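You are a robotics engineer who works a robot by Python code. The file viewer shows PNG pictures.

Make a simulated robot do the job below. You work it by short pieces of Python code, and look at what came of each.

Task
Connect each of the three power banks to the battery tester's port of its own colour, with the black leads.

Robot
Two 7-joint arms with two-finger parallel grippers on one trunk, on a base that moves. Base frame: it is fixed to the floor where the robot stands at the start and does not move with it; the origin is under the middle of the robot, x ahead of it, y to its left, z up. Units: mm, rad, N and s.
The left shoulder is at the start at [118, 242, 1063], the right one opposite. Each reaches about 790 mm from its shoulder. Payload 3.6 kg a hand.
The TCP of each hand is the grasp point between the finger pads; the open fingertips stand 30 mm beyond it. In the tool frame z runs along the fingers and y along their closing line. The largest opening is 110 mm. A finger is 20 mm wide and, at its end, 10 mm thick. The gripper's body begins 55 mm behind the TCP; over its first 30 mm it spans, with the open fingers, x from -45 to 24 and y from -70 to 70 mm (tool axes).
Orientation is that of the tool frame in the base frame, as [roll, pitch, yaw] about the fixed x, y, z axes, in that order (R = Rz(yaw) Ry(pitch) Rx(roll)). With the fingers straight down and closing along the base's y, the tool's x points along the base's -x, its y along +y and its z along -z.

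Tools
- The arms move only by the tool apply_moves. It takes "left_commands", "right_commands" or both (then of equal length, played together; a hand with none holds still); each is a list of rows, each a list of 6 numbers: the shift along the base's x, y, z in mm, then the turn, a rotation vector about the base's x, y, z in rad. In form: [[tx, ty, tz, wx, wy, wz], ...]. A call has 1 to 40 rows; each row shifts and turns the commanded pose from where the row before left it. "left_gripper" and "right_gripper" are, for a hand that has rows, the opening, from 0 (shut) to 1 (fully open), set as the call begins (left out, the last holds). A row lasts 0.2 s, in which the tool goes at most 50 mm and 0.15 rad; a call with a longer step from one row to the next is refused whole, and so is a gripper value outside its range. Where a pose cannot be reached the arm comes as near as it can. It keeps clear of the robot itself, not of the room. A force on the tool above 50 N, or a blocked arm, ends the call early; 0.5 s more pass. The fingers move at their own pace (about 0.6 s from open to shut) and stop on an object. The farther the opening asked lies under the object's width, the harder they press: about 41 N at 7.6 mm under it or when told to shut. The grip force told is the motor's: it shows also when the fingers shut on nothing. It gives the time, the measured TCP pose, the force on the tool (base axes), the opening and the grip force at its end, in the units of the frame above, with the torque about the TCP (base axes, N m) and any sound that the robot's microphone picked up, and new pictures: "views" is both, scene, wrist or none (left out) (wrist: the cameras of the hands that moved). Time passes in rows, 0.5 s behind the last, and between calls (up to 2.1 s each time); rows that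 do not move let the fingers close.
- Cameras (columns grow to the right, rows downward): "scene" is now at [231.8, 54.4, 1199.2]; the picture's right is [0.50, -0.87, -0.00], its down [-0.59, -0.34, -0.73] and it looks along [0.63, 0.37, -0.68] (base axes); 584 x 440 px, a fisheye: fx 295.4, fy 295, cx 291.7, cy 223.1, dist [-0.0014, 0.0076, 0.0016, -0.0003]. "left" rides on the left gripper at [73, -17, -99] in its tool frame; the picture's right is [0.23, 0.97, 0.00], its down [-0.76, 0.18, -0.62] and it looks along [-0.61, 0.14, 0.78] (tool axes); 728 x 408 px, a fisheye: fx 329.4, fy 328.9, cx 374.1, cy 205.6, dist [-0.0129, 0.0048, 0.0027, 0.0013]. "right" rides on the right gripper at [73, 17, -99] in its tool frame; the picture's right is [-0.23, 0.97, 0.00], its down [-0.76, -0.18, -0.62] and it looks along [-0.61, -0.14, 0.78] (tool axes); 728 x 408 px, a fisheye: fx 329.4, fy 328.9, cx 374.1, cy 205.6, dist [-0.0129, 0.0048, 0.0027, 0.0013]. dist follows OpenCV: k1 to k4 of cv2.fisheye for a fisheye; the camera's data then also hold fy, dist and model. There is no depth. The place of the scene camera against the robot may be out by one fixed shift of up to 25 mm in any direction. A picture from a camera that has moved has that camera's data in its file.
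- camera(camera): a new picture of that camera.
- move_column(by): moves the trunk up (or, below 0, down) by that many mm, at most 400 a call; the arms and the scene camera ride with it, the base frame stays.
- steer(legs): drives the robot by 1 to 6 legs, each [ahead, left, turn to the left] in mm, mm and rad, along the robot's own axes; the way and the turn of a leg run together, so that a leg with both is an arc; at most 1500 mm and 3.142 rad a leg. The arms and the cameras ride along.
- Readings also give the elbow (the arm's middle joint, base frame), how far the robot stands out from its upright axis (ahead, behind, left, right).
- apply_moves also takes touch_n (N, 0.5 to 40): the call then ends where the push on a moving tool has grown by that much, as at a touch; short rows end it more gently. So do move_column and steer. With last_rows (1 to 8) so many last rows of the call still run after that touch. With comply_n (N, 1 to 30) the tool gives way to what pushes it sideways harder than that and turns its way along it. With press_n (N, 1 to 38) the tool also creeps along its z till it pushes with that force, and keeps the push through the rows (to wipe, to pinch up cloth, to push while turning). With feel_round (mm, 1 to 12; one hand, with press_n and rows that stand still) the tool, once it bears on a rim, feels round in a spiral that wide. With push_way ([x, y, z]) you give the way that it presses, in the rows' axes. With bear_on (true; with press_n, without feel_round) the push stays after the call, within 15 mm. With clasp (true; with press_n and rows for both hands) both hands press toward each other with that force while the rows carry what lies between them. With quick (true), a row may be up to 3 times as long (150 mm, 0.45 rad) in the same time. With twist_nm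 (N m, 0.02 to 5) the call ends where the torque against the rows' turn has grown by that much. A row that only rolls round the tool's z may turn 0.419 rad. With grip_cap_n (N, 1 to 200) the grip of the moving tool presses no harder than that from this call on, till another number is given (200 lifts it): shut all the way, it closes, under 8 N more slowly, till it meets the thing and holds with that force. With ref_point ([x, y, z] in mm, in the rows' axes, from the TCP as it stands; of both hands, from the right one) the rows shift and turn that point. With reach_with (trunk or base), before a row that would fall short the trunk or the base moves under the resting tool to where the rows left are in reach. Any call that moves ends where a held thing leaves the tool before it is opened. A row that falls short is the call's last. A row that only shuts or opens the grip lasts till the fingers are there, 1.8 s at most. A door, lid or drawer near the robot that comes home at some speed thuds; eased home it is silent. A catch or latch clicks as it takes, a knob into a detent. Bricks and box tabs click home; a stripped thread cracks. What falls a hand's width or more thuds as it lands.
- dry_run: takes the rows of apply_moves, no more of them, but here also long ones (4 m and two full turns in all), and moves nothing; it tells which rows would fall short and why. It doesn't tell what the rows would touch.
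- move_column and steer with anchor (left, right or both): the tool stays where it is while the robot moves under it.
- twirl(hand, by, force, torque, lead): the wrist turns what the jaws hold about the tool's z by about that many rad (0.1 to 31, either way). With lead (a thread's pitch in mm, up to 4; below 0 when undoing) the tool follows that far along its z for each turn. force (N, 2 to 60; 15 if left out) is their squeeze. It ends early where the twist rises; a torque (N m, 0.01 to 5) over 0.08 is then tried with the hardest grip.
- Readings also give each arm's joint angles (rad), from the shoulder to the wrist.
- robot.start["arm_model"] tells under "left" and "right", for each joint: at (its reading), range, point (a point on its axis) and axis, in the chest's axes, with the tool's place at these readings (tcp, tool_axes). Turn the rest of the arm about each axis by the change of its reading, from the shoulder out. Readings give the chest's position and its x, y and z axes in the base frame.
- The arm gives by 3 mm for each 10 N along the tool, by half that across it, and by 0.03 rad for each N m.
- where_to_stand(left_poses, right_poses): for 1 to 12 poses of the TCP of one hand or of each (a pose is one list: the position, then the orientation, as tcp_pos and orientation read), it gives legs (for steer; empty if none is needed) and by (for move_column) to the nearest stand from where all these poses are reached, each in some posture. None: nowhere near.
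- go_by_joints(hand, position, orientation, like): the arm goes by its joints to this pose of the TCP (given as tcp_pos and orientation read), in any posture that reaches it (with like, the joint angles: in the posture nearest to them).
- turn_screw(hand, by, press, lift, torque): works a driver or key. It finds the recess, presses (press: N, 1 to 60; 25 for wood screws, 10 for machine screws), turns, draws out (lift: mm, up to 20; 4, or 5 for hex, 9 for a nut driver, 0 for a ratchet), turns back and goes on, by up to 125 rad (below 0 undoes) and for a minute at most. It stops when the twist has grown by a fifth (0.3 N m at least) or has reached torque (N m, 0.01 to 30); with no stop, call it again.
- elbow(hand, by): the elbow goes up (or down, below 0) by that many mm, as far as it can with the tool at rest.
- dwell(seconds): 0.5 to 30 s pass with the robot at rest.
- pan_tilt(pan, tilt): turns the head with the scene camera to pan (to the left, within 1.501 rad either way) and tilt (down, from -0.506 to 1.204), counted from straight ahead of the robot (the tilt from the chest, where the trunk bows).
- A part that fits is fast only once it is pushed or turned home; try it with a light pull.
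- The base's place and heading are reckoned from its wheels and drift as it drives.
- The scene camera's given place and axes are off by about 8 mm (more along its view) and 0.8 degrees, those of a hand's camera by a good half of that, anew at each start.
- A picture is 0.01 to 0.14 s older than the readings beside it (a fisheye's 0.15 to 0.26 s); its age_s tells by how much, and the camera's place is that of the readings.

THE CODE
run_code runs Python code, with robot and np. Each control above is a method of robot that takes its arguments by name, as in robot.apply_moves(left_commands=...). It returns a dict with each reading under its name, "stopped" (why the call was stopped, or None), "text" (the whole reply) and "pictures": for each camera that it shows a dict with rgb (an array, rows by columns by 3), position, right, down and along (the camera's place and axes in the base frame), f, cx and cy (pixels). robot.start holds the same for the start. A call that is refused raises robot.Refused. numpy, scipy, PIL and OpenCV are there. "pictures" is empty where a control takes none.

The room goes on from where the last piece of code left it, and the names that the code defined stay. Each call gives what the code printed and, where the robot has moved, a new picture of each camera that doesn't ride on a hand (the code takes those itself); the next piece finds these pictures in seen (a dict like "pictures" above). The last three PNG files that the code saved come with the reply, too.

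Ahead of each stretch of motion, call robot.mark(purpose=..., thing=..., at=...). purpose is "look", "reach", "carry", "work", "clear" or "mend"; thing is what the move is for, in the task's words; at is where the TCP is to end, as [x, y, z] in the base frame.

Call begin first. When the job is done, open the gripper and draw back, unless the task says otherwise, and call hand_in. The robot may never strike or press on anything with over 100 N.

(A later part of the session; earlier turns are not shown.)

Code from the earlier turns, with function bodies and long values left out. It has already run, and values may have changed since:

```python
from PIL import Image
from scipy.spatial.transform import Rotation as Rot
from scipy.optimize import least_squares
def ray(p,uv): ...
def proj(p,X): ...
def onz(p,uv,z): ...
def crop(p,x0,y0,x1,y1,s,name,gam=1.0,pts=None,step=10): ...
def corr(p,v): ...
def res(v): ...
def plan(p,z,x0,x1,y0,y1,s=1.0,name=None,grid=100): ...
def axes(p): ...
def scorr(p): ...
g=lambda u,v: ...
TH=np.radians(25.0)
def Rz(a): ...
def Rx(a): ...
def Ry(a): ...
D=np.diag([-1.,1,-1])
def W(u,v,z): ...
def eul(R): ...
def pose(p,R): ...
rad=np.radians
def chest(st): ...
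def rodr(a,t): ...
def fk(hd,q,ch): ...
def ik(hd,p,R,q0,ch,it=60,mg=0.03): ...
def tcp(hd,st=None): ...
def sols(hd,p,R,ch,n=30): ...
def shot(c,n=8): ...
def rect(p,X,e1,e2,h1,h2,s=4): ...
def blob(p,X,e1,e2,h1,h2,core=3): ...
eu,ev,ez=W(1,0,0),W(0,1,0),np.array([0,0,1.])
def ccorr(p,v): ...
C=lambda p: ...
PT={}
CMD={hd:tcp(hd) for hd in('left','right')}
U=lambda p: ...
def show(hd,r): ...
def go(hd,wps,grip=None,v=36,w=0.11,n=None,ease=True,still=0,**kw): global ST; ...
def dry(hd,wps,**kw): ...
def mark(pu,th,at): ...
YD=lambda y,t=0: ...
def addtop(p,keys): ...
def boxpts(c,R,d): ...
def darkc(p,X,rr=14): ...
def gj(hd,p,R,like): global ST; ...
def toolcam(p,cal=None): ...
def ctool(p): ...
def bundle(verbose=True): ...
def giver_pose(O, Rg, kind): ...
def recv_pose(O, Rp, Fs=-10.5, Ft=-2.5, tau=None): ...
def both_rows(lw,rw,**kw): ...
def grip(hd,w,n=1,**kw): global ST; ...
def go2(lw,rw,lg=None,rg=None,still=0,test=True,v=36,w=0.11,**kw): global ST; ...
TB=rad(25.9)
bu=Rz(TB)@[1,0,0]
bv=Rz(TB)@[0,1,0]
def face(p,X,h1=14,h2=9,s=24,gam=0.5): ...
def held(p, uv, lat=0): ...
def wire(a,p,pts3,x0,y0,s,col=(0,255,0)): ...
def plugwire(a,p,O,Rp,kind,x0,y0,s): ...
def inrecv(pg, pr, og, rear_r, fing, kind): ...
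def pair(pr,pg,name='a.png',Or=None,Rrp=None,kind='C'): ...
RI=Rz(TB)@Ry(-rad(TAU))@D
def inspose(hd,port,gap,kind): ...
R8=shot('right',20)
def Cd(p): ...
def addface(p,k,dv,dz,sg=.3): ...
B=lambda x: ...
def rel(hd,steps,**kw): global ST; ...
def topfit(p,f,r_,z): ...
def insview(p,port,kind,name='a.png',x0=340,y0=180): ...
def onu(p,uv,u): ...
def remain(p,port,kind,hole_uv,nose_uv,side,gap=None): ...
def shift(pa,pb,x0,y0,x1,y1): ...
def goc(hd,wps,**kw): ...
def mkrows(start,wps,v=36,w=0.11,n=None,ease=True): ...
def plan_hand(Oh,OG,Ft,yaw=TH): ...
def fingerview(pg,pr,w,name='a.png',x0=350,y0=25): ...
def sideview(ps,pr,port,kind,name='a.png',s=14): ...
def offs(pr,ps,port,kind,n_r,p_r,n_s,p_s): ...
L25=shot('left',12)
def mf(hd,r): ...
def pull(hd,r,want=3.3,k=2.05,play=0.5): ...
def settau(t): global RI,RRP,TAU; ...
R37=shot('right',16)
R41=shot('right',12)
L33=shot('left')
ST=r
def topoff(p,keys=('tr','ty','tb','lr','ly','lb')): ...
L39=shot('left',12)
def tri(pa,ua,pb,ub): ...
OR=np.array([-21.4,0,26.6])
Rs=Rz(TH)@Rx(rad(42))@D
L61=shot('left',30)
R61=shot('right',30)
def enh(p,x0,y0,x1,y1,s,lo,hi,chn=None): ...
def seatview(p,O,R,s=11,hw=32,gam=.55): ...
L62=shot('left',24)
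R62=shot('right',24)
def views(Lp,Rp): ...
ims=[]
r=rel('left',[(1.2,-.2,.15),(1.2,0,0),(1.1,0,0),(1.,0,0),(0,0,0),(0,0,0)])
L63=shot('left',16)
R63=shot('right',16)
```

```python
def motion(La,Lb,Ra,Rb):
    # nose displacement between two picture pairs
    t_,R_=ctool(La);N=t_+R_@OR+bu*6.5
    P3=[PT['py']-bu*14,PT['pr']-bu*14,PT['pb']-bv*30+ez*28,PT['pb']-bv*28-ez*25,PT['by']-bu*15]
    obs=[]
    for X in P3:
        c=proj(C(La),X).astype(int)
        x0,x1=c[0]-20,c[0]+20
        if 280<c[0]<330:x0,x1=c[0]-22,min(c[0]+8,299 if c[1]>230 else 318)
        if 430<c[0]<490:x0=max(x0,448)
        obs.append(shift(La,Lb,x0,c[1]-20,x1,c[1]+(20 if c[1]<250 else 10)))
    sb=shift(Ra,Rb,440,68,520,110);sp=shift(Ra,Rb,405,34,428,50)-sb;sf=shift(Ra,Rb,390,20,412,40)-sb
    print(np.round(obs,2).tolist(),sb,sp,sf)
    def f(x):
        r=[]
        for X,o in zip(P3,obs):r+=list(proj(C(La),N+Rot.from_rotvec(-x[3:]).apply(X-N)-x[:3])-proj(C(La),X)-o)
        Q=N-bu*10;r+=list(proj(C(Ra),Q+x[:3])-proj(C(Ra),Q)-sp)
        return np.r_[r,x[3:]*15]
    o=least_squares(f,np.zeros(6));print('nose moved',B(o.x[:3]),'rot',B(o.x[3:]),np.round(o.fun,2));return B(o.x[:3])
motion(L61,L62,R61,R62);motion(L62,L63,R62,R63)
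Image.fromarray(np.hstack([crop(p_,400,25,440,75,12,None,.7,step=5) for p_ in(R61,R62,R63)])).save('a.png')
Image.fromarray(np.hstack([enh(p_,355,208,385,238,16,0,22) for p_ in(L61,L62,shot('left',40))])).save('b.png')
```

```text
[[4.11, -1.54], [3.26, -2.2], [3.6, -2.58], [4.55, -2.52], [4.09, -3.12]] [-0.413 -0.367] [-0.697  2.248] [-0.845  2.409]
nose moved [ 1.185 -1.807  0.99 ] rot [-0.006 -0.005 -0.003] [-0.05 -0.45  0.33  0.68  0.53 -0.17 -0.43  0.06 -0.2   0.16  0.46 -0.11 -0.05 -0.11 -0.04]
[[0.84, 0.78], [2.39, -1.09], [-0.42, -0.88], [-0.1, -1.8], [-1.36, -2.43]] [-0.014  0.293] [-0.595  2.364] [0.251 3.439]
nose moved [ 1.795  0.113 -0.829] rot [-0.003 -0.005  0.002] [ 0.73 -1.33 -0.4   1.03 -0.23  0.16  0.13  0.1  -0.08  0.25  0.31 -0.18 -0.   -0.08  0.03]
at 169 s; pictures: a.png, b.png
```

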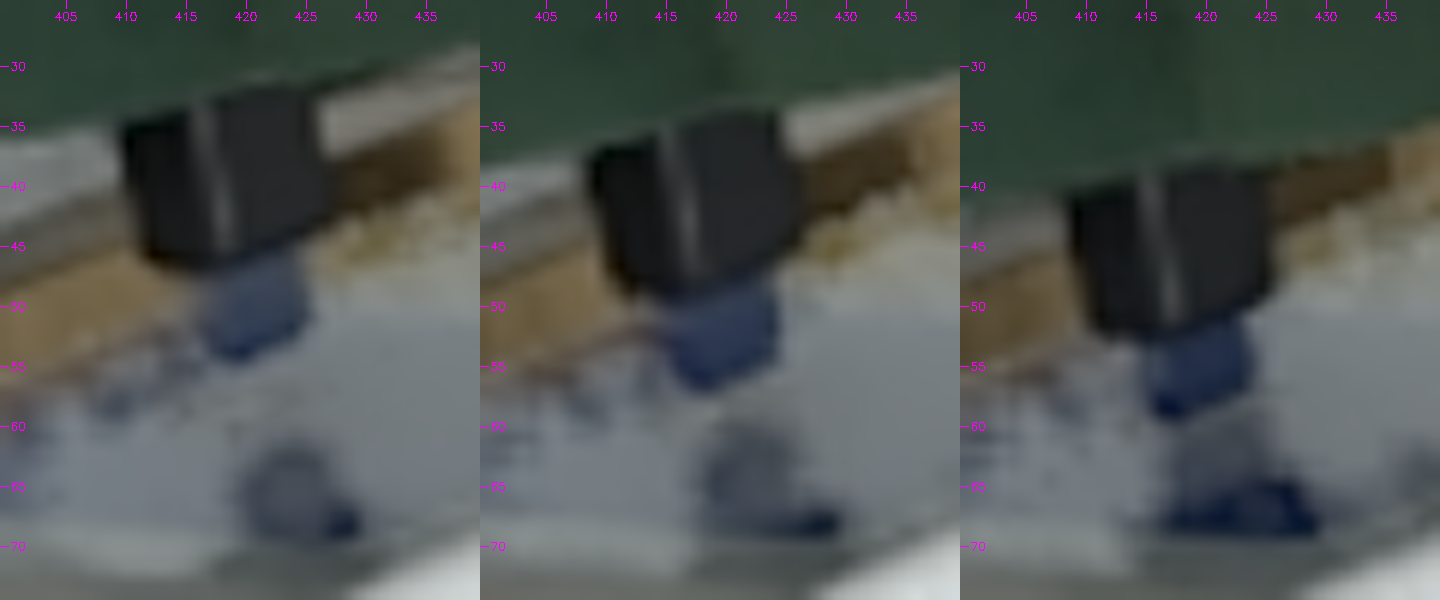

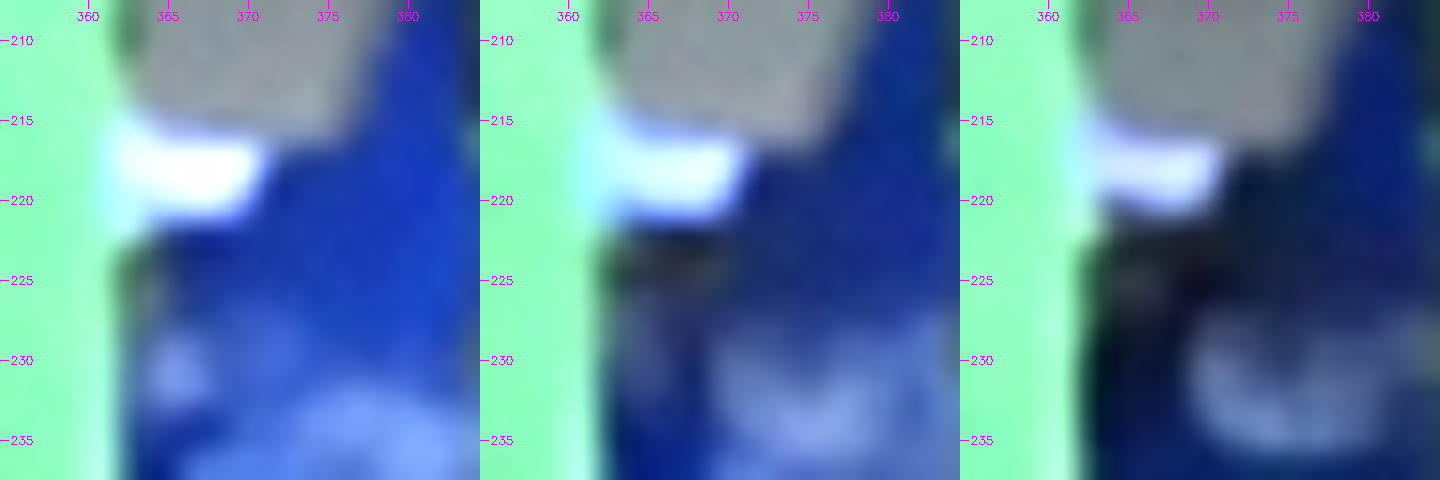

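```python
r=rel('left',[(0,.1,.5),(.3,.1,.4),(.8,0,0),(.8,0,0),(0,0,0),(0,0,0)]);print(mf('left',r))
L64=shot('left',16);R64=shot('right',16);views(L64,R64);motion(L63,L64,R63,R64)
Image.fromarray(np.hstack([crop(p_,400,25,440,75,12,None,.7,step=5) for p_ in(R62,R63,R64)])).save('b.png')
```

```text
left t 170.7 pos [414.2 401.6 849.5] uvz [545.1 188.9 849.5] err [-1.8 -1.6 -2.3] fkerr [-2.7 -2.2 -0.4] rerr [-0.008  0.012 -0.004] 
  F(uvz) [-7.6 -1.8  0.6] M [-0.03  0.28 -0.03] w 11.7 gf 41.4 q [1.478, 0.321, -1.529, 2.117, 1.847, -2.107, 2.478] elb [288.6, 658.9, 1018.3] chest [145.4, 244.8, 1114.9] stopped None
  >> left_mean force: [-5.73, -3.93, 0.29]
  >> right_mean force: [0.69, -0.06, -0.24]
  >> left joints allow a turn about the tool's z of: [5.76, -0.524]
  moved [ 1.742  0.154 -0.3  ]
[-6.871 -1.032  0.29 ]
port-O [4.813 0.509 0.557]
[[-0.2, -0.5], [0.76, -1.42], [-0.13, -0.95], [0.01, -0.9], [-0.49, -0.92]] [-0.197  0.422] [0.067 0.065] [ 0.504 -0.082]
nose moved [0.472 0.144 0.155] rot [-0.    -0.001 -0.002] [ 0.35 -0.48 -0.38  0.49 -0.12  0.11 -0.13  0.07  0.25  0.24  0.34  0.48  0.   -0.01 -0.03]
at 171 s; pictures: scene, a.png, b.png
```

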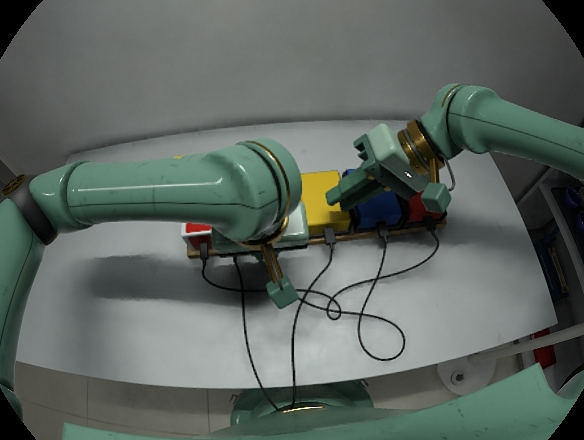

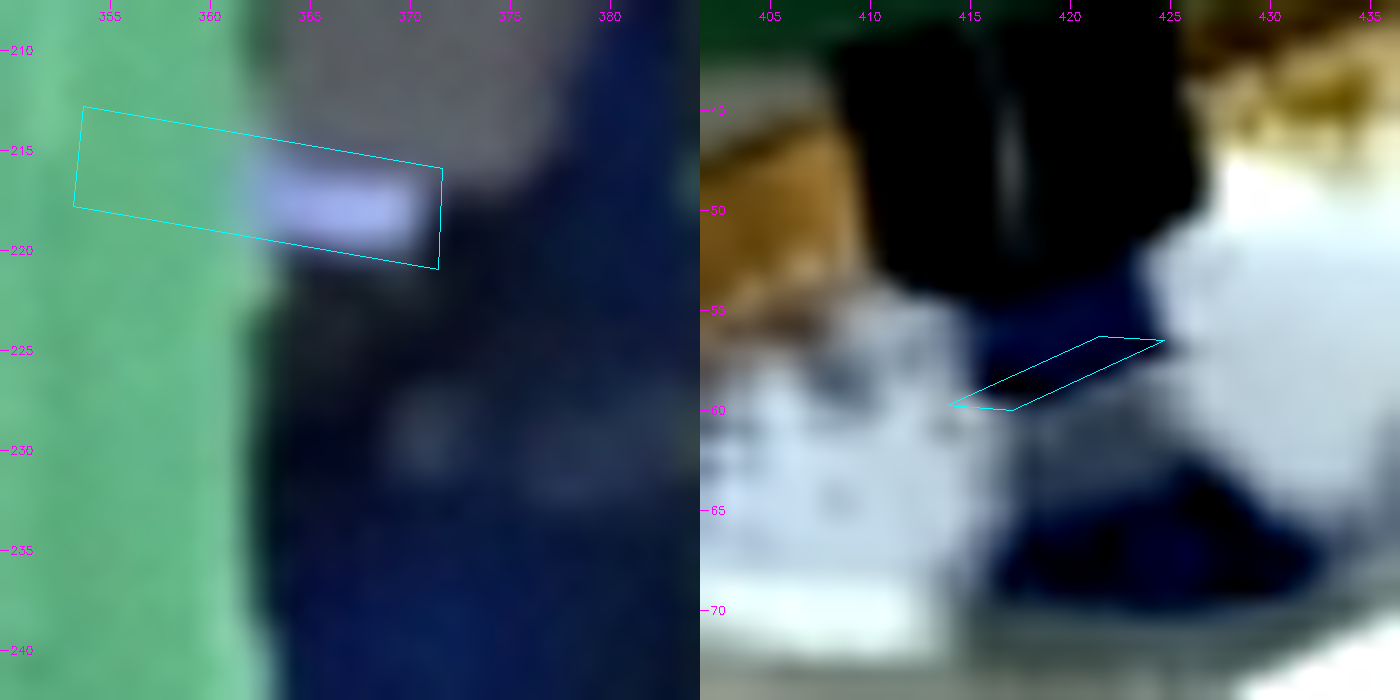

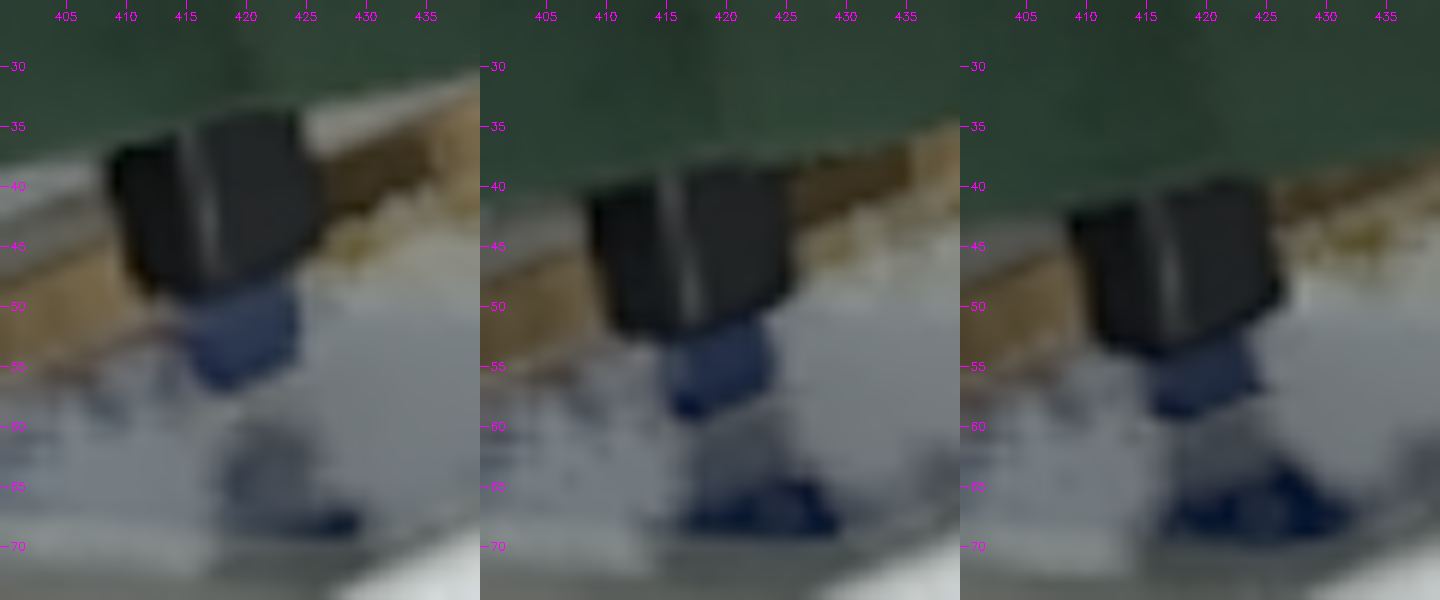

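```python
r=rel('left',[(1.5,0,0)]*6,touch_n=11);print(mf('left',r));print([l for l in r['text'].split('\n') if 'heard' in l])
L65=shot('left',12);R65=shot('right',12);views(L65,R65)
Image.fromarray(np.hstack([crop(p_,395,15,475,75,9,None,.7,step=5) for p_ in(R64,R65)])).save('b.png')
```

```text
left t 172.1 pos [418.4 404.4 849.8] uvz [550.1 189.7 849.8] err [-5.6 -2.7 -2. ] fkerr [-5.4 -4.1  0.2] rerr [-0.01   0.017 -0.005] 
  F(uvz) [-15.7   1.1   0.3] M [-0.01  0.42  0.04] w 11.7 gf 41.3 q [1.478, 0.319, -1.52, 2.093, 1.85, -2.1, 2.452] elb [288.6, 658.9, 1018.3] chest [144.7, 245.5, 1114.7] stopped None
  >> left joints allow a turn about the tool's z of: [5.76, -0.524]
  >> heard: snap
  moved [5.001 0.684 0.3  ]
[-15.67    1.383   0.3  ]
['heard: snap']
port-O [ 0.843  0.765 -0.019]
at 172 s; pictures: scene, a.png, b.png
```

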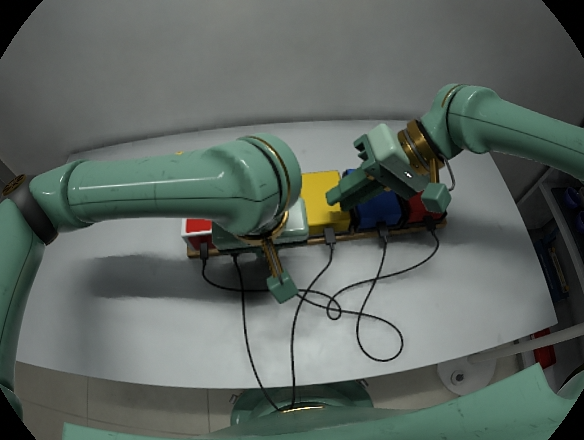

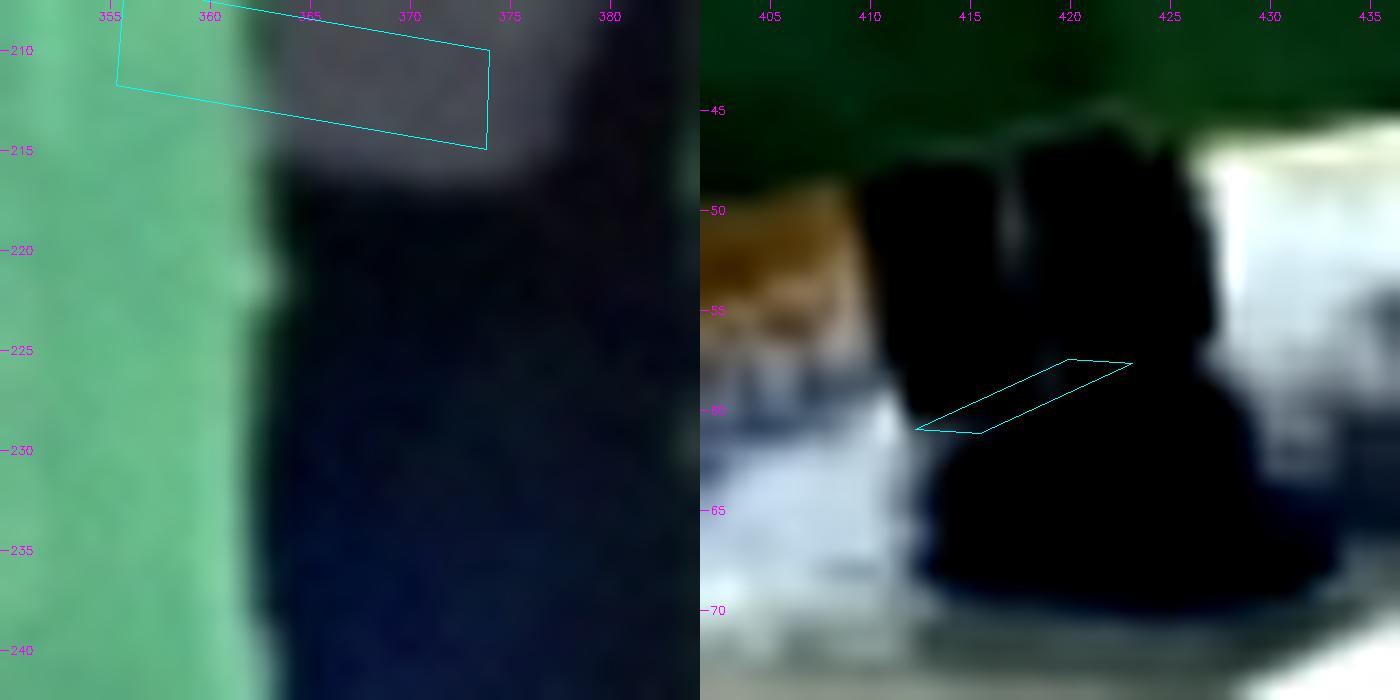

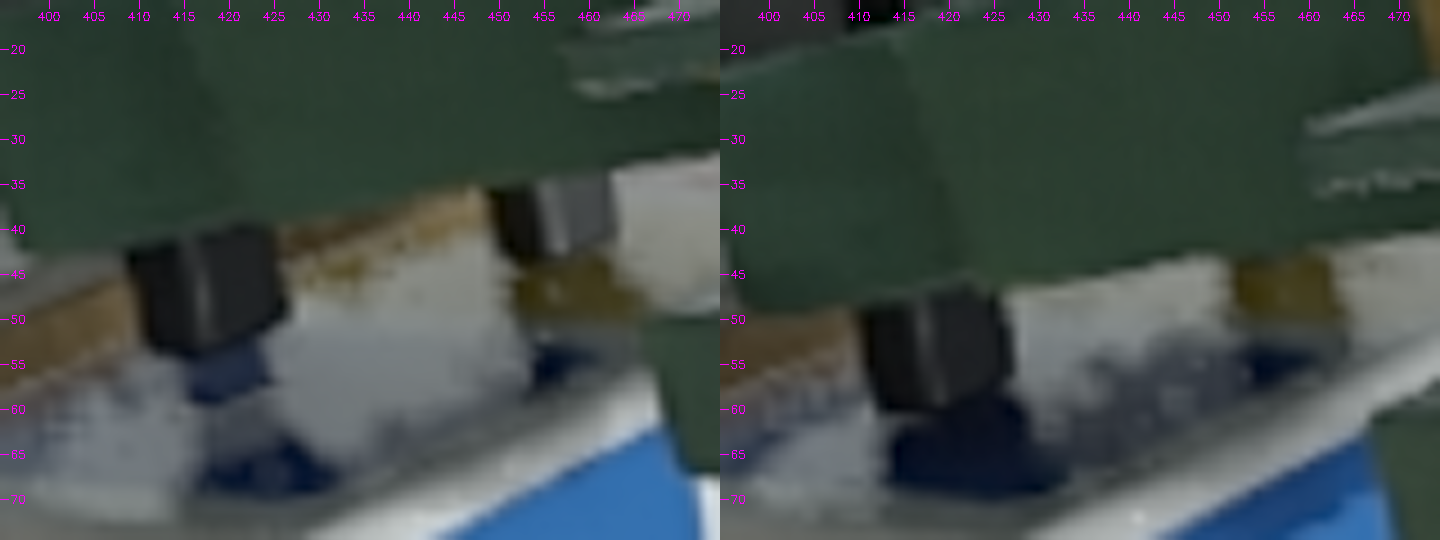

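```python
mark('work','light pull on the plug in the blue port',CMD['left'][0]-bu*9)
r=pull('left',r,want=2.6,k=2.1,play=0);print([l for l in r['text'].split('\n') if 'heard' in l])
L66=shot('left',12);R66=shot('right',12)
Image.fromarray(np.hstack([crop(p_,395,15,475,75,9,None,.7,step=5) for p_ in(R65,R66)])).save('b.png')
t_,R_=ctool(L66);print(B(PT['pb']-t_-R_@OR))
```

```text
left t 173.6 pos [418.  402.3 849.9] uvz [548.9 188.  849.9] err [ 1.8 -1.  -1.9] fkerr [ 2.3 -0.8 -0.6] rerr [-0.006 -0.002 -0.005] 
  F(uvz) [ 5.1 -4.  -0.1] M [-0.09  0.01 -0.12] w 11.7 gf 40.9 q [1.468, 0.321, -1.517, 2.117, 1.833, -2.122, 2.478] elb [292.3, 659.6, 1012.0] chest [147.5, 245.6, 1113.9] stopped None
  >> left_mean force: [5.96, -1.0, 0.01]
  >> right_mean force: [-0.16, 0.06, -0.13]
  >> left joints allow a turn about the tool's z of: [5.76, -0.524]
  moved [-1.277 -1.714  0.1  ]
pull force [ 4.925 -3.503  0.01 ]
[]
[0.869 1.93  0.157]
at 174 s; pictures: scene, b.png
```

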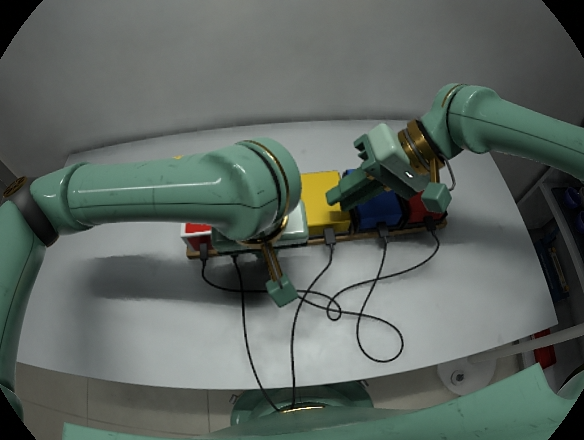

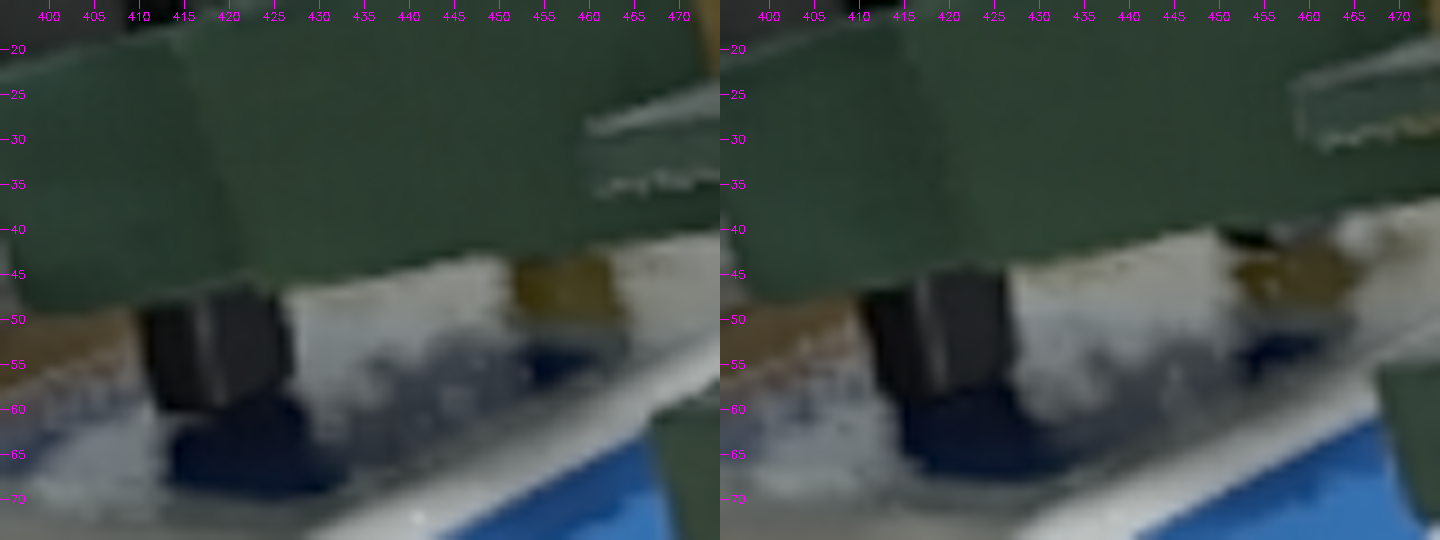

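```python
pl=CMD['left'][0];endl=W(530,320,1000)
mark('clear','small plug in the battery tester\'s blue port',endl)
r=grip('left',28)
lw=[(pl+ez*55-bu*8,RI),(W(528,240,965),Rz(TB)@Rx(rad(-10))@Ry(-rad(10))@D),(endl,Rz(TB)@Rx(rad(-25))@Ry(-rad(10))@D)]
Re=Rz(TH)@Rx(rad(30))@D
rw=[(W(592,40,945),Rs),(W(600,5,1010),Re)]
a=both_rows(lw,rw,v=26,w=.1);q=ST['right_joint angles'];pp,RR=CMD['right'];ch=chest(ST);el=[]
for row in a['right_commands']:
    pp=pp+row[:3];RR=Rot.from_rotvec(row[3:]).as_matrix()@RR;q,e=ik('right',pp,RR,q,ch);el.append(U(fk('right',q,ch)[2][3]))
el=np.array(el);print(np.round(el[np.argmin(el[:,1])]))
if el[:,1].min()>-362 and r['left_width']>24:
    r=go2(lw,rw,v=26,w=.1)
S=shot('scene',8);crop(S,130,120,530,440,3,'a.png',.8,step=50)
L67=shot('left');R67=shot('right');Image.fromarray(np.vstack([crop(p_,0,0,728,408,2,None,.75,step=50) for p_ in(L67,R67)])).save('b.png')
```

```text
left t 175.0 pos [417.7 402.  850.4] uvz [548.5 187.8 850.4] err [ 1.5 -1.3 -1.4] fkerr [ 0.9 -1.   0.2] rerr [-0.006 -0.002 -0.005] 
  F(uvz) [0.4 1.  0.4] M [-0.04  0.02 -0.02] w 27.7 gf 0.0 q [1.468, 0.319, -1.517, 2.114, 1.836, -2.121, 2.477] elb [292.3, 659.6, 1012.0] chest [145.9, 246.0, 1114.7] stopped None
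  >> left_mean force: [0.72, 0.25, -0.82]
  >> right_mean force: [-0.05, -0.1, -0.54]
  >> left joints allow a turn about the tool's z of: [5.76, -0.524]
[ 436. -338. 1110.]
left t 177.5 pos [344.7 513.7 999.3] uvz [529.5 319.9 999.3] err [-0.4 -0.3 -0.7] fkerr [-0.9 -1.5  0.8] rerr [ 0.001  0.002 -0.003] 
  F(uvz) [-0.2  0.5 -0.8] M [ 0.03 -0.03  0.  ] w 27.7 gf 0.0 q [1.395, 1.002, -0.86, 2.484, 2.192, -1.826, 2.035] elb [111.9, 774.6, 1056.5] chest [145.3, 245.1, 1114.8] stopped None
  >> left joints allow a turn about the tool's z of: [5.76, -1.047]
  >> right joints allow a turn about the tool's z of: [2.094, -5.411]
right t 177.5 pos [ 542.8  258.5 1009.5] uvz [ 601.2    4.9 1009.5] err [ 1.1  0.4 -0.5] fkerr [0.1 0.6 0.9] rerr [ 0.     0.002 -0.006] 
  F(uvz) [ 0.4  0.1 -0.5] M [-0.01  0.03 -0.01] w 19.6 gf 0.1 q [1.962, 1.026, -1.55, 2.101, 2.386, -1.426, 1.471] elb [541.5, -114.3, 1143.7] chest [145.3, 245.1, 1114.8] stopped None
  >> left joints allow a turn about the tool's z of: [5.76, -1.047]
  >> right joints allow a turn about the tool's z of: [2.094, -5.411]
at 177 s; pictures: scene, a.png, b.png
```

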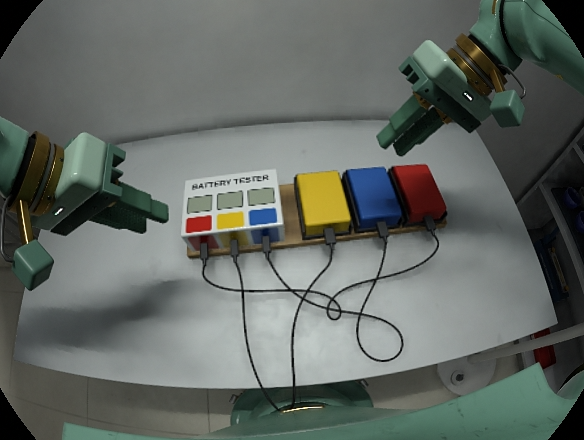

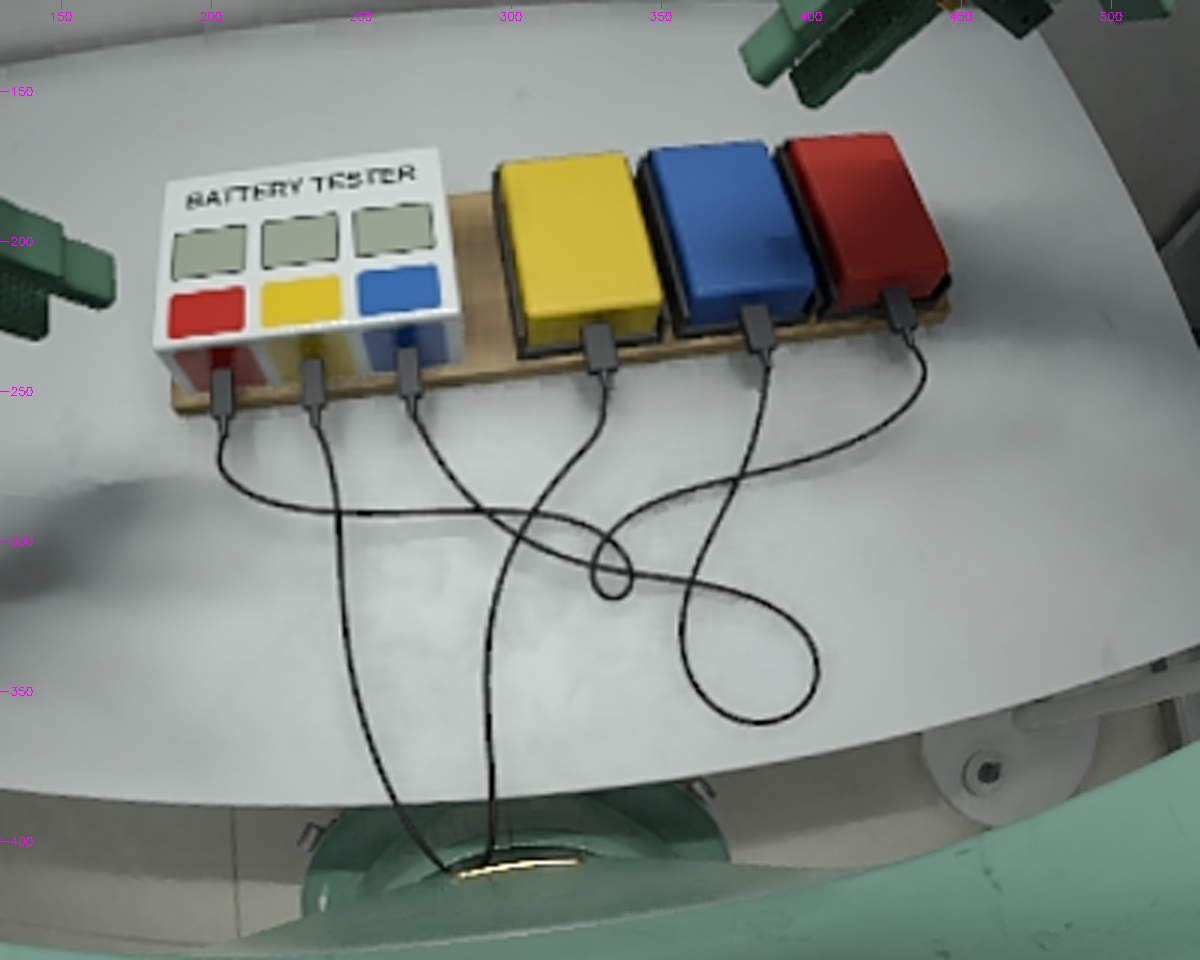

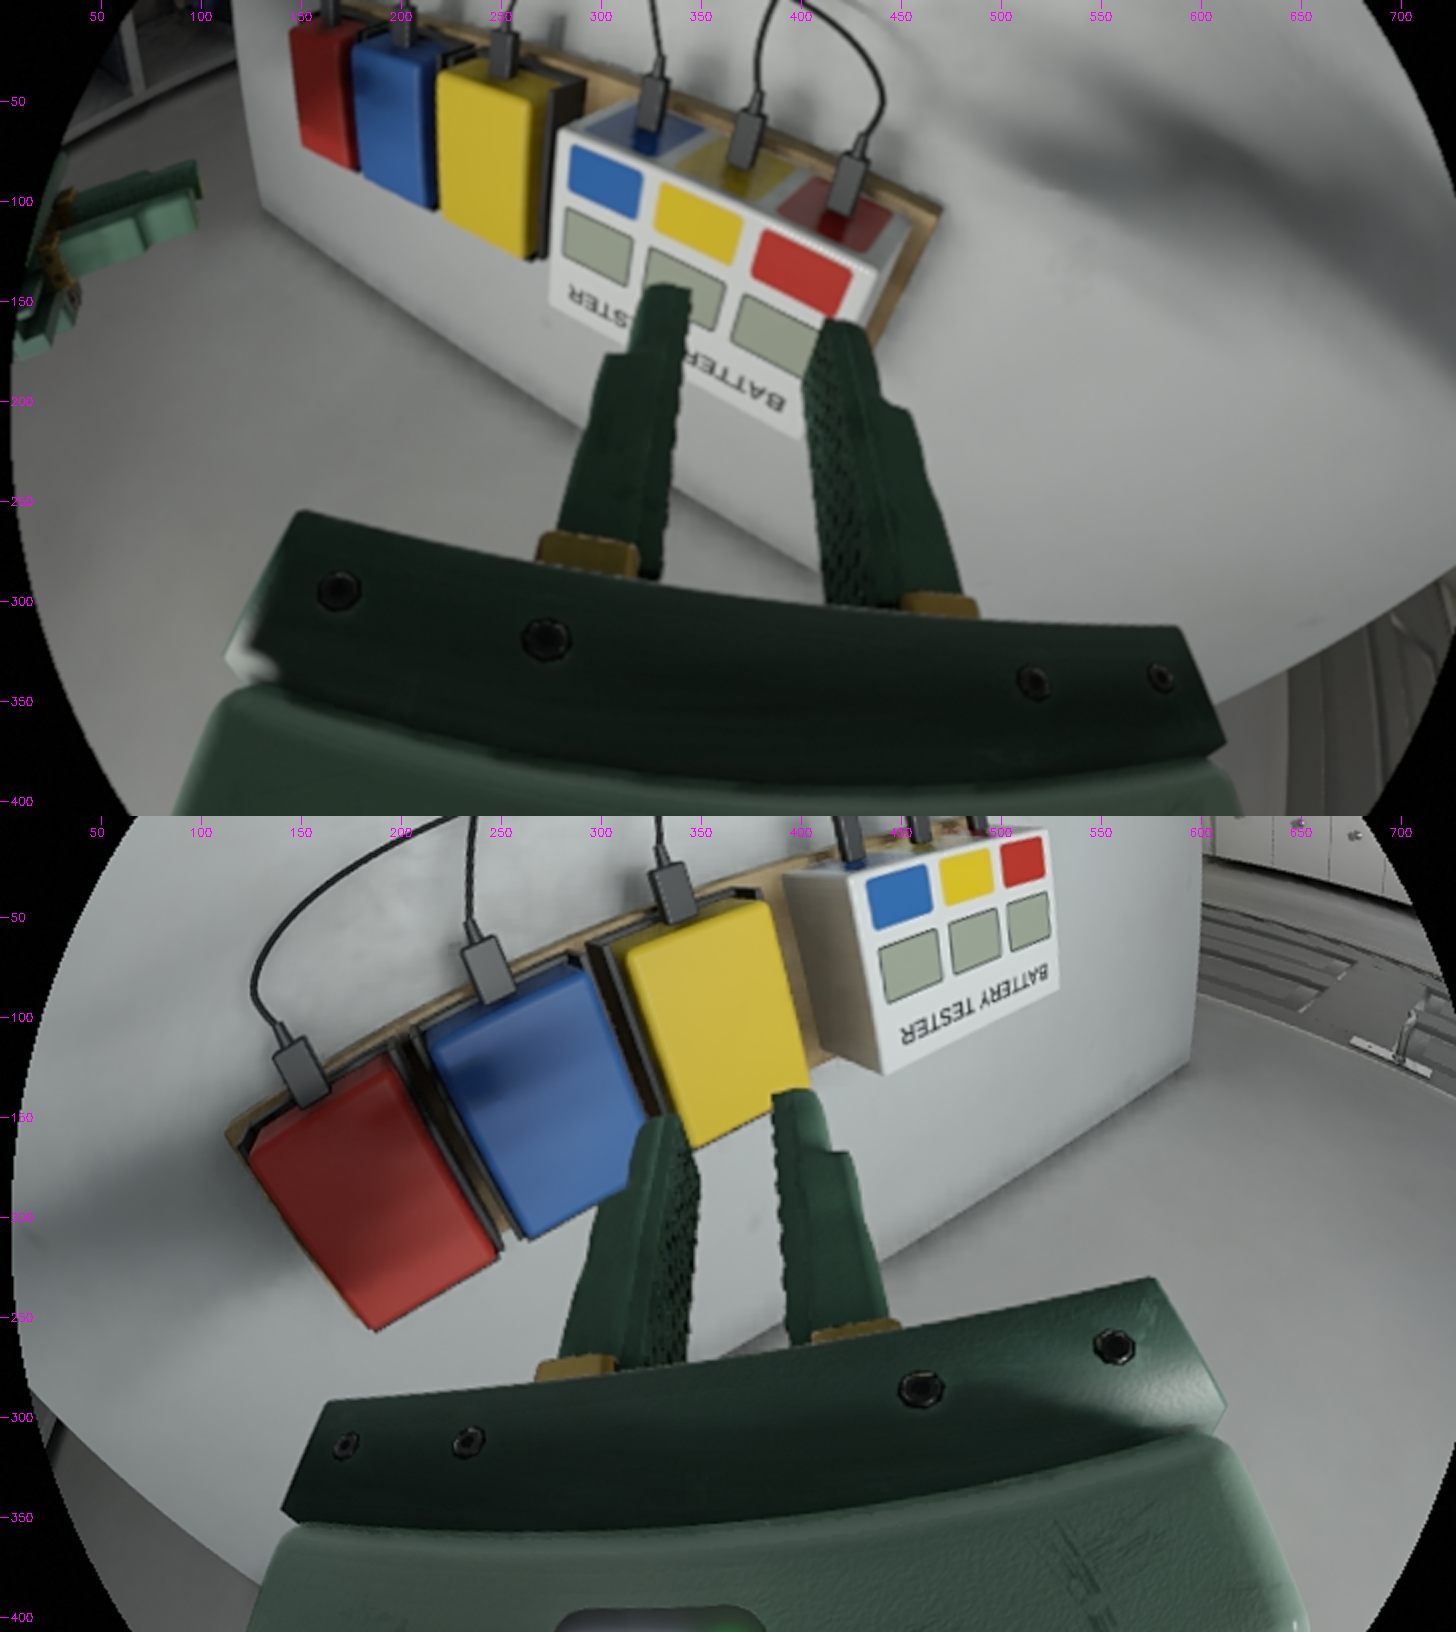

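```python
L67=shot('left',16);R67=shot('right',16);ims=[]
for p_,ks in((L67,('pb','py','pr')),(R67,('bb','by','br'))):
    row=[]
    for k in ks:
        c=proj(C(p_),PT[k]-bu*8).astype(int);x0,y0=max(c[0]-26,0),max(c[1]-26,0);row.append(crop(p_,x0,y0,x0+52,y0+52,9,None,.6))
    ims.append(np.hstack(row))
Image.fromarray(np.vstack(ims)).save('a.png')
try:Sc=C(S)
except Exception:Sc=S
def poly(px,zs):
    P=np.array([onz(Sc,(130+x/3,120+y/3),z) for (x,y),z in zip(px,zs)]);return P,np.linalg.norm(np.diff(P,axis=0),axis=1).sum()
Pb,lb=poly([(413,412),(440,465),(485,512),(540,547),(610,570),(700,583),(775,606),(815,655),(805,702),(760,723),(710,702),(682,640),(695,565),(735,485),(760,420),(767,365)],[829,820,805,795,790,786,785,785,785,785,785,787,792,805,820,826])
P1,l1=poly([(316,425),(335,480),(340,560),(350,670),(380,770),(410,825),(447,870)],[829,820,800,788,785,785,785])
P2,l2=poly([(605,390),(598,435),(545,495),(500,580),(488,660),(492,800),(488,862)],[826,818,800,788,785,785,785])
print(lb,l1,l2,U(P1[-1]),U(P2[-1]),U(onz(Sc,(285,386),783)),U(np.r_[ST['robot x, y, heading'][:2],0]),ST['stands out'],U(S['position']))
crop(S,240,370,350,430,10,'b.png',.6)
```

```text
535.6454341160415 243.88241530750543 262.51943561333326 [308.304 194.298 785.   ] [310.496 174.046 785.   ] [344.512 181.76  783.   ] [154.935 158.579   0.   ] [497.0, 317.0, 565.0, 557.0] [ 351.995  152.421 1218.2  ]
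at 177 s; pictures: a.png, b.png
```

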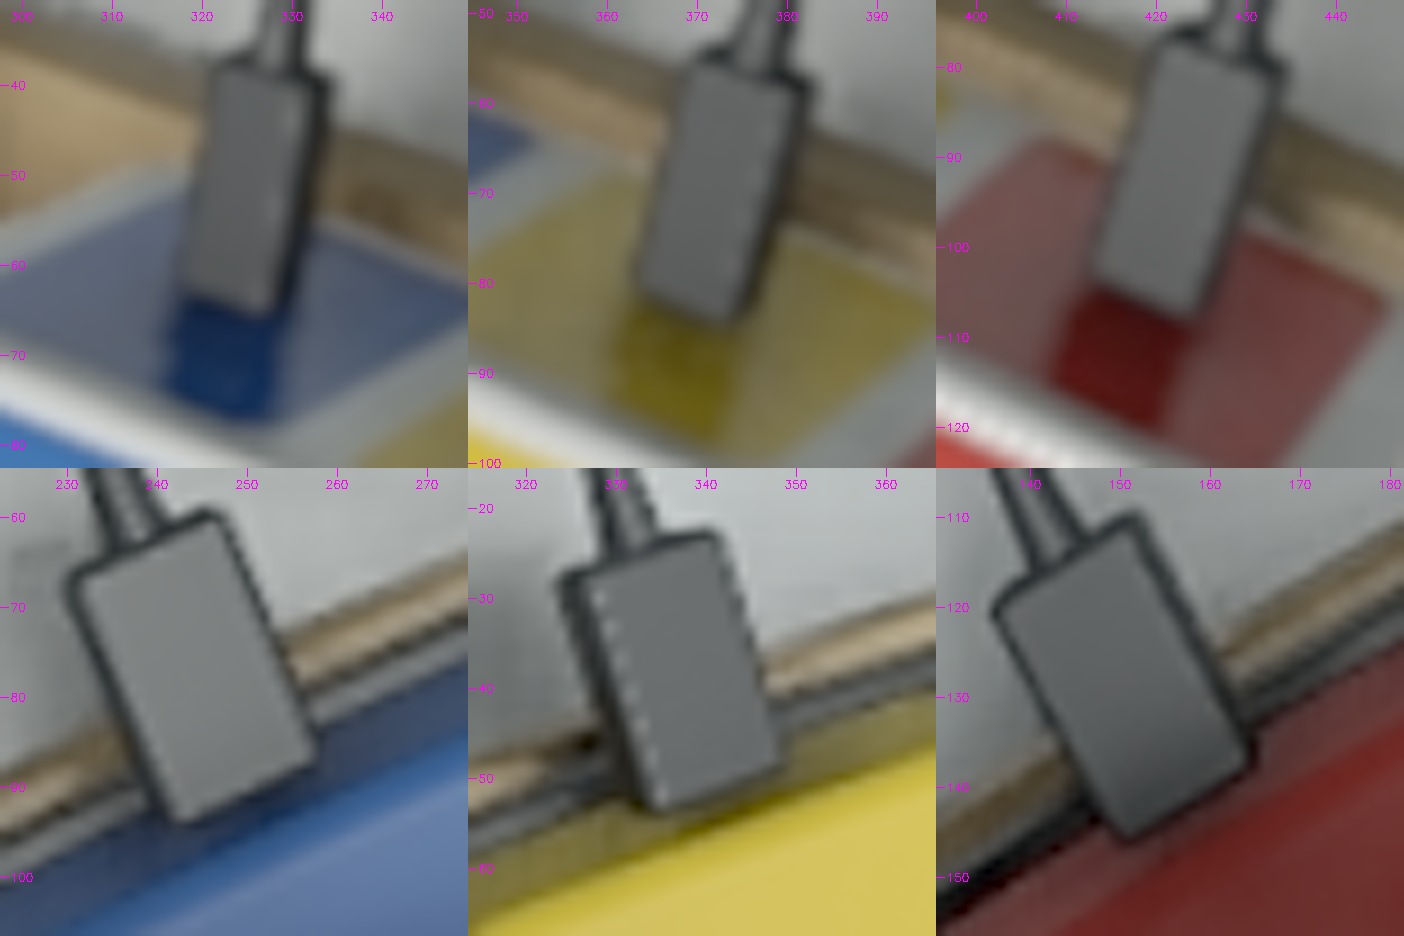

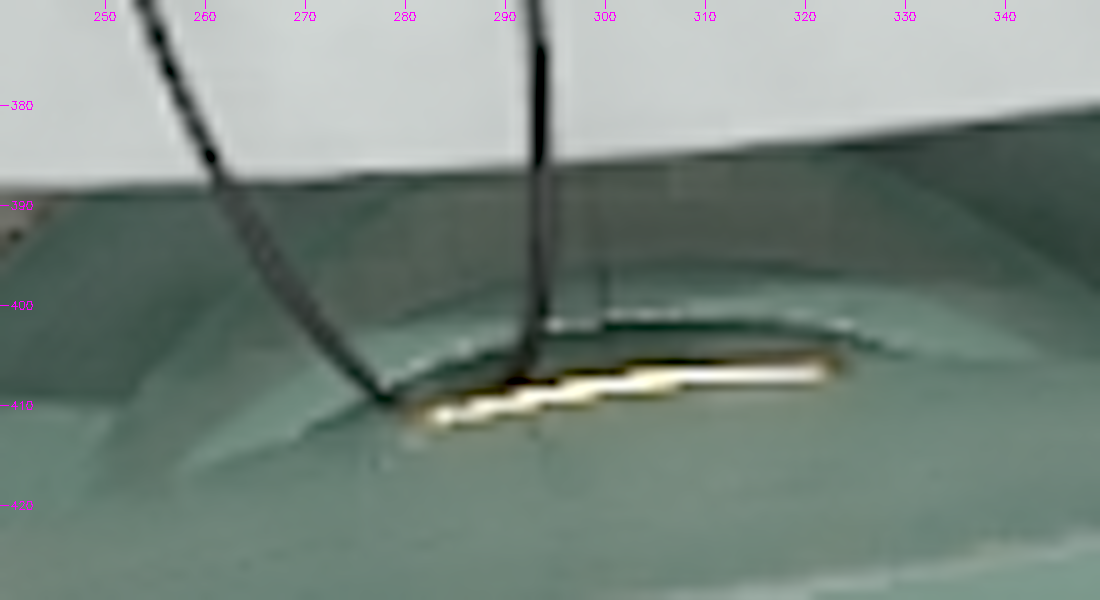

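Request:
hand_in()

```text
Handed in.
```

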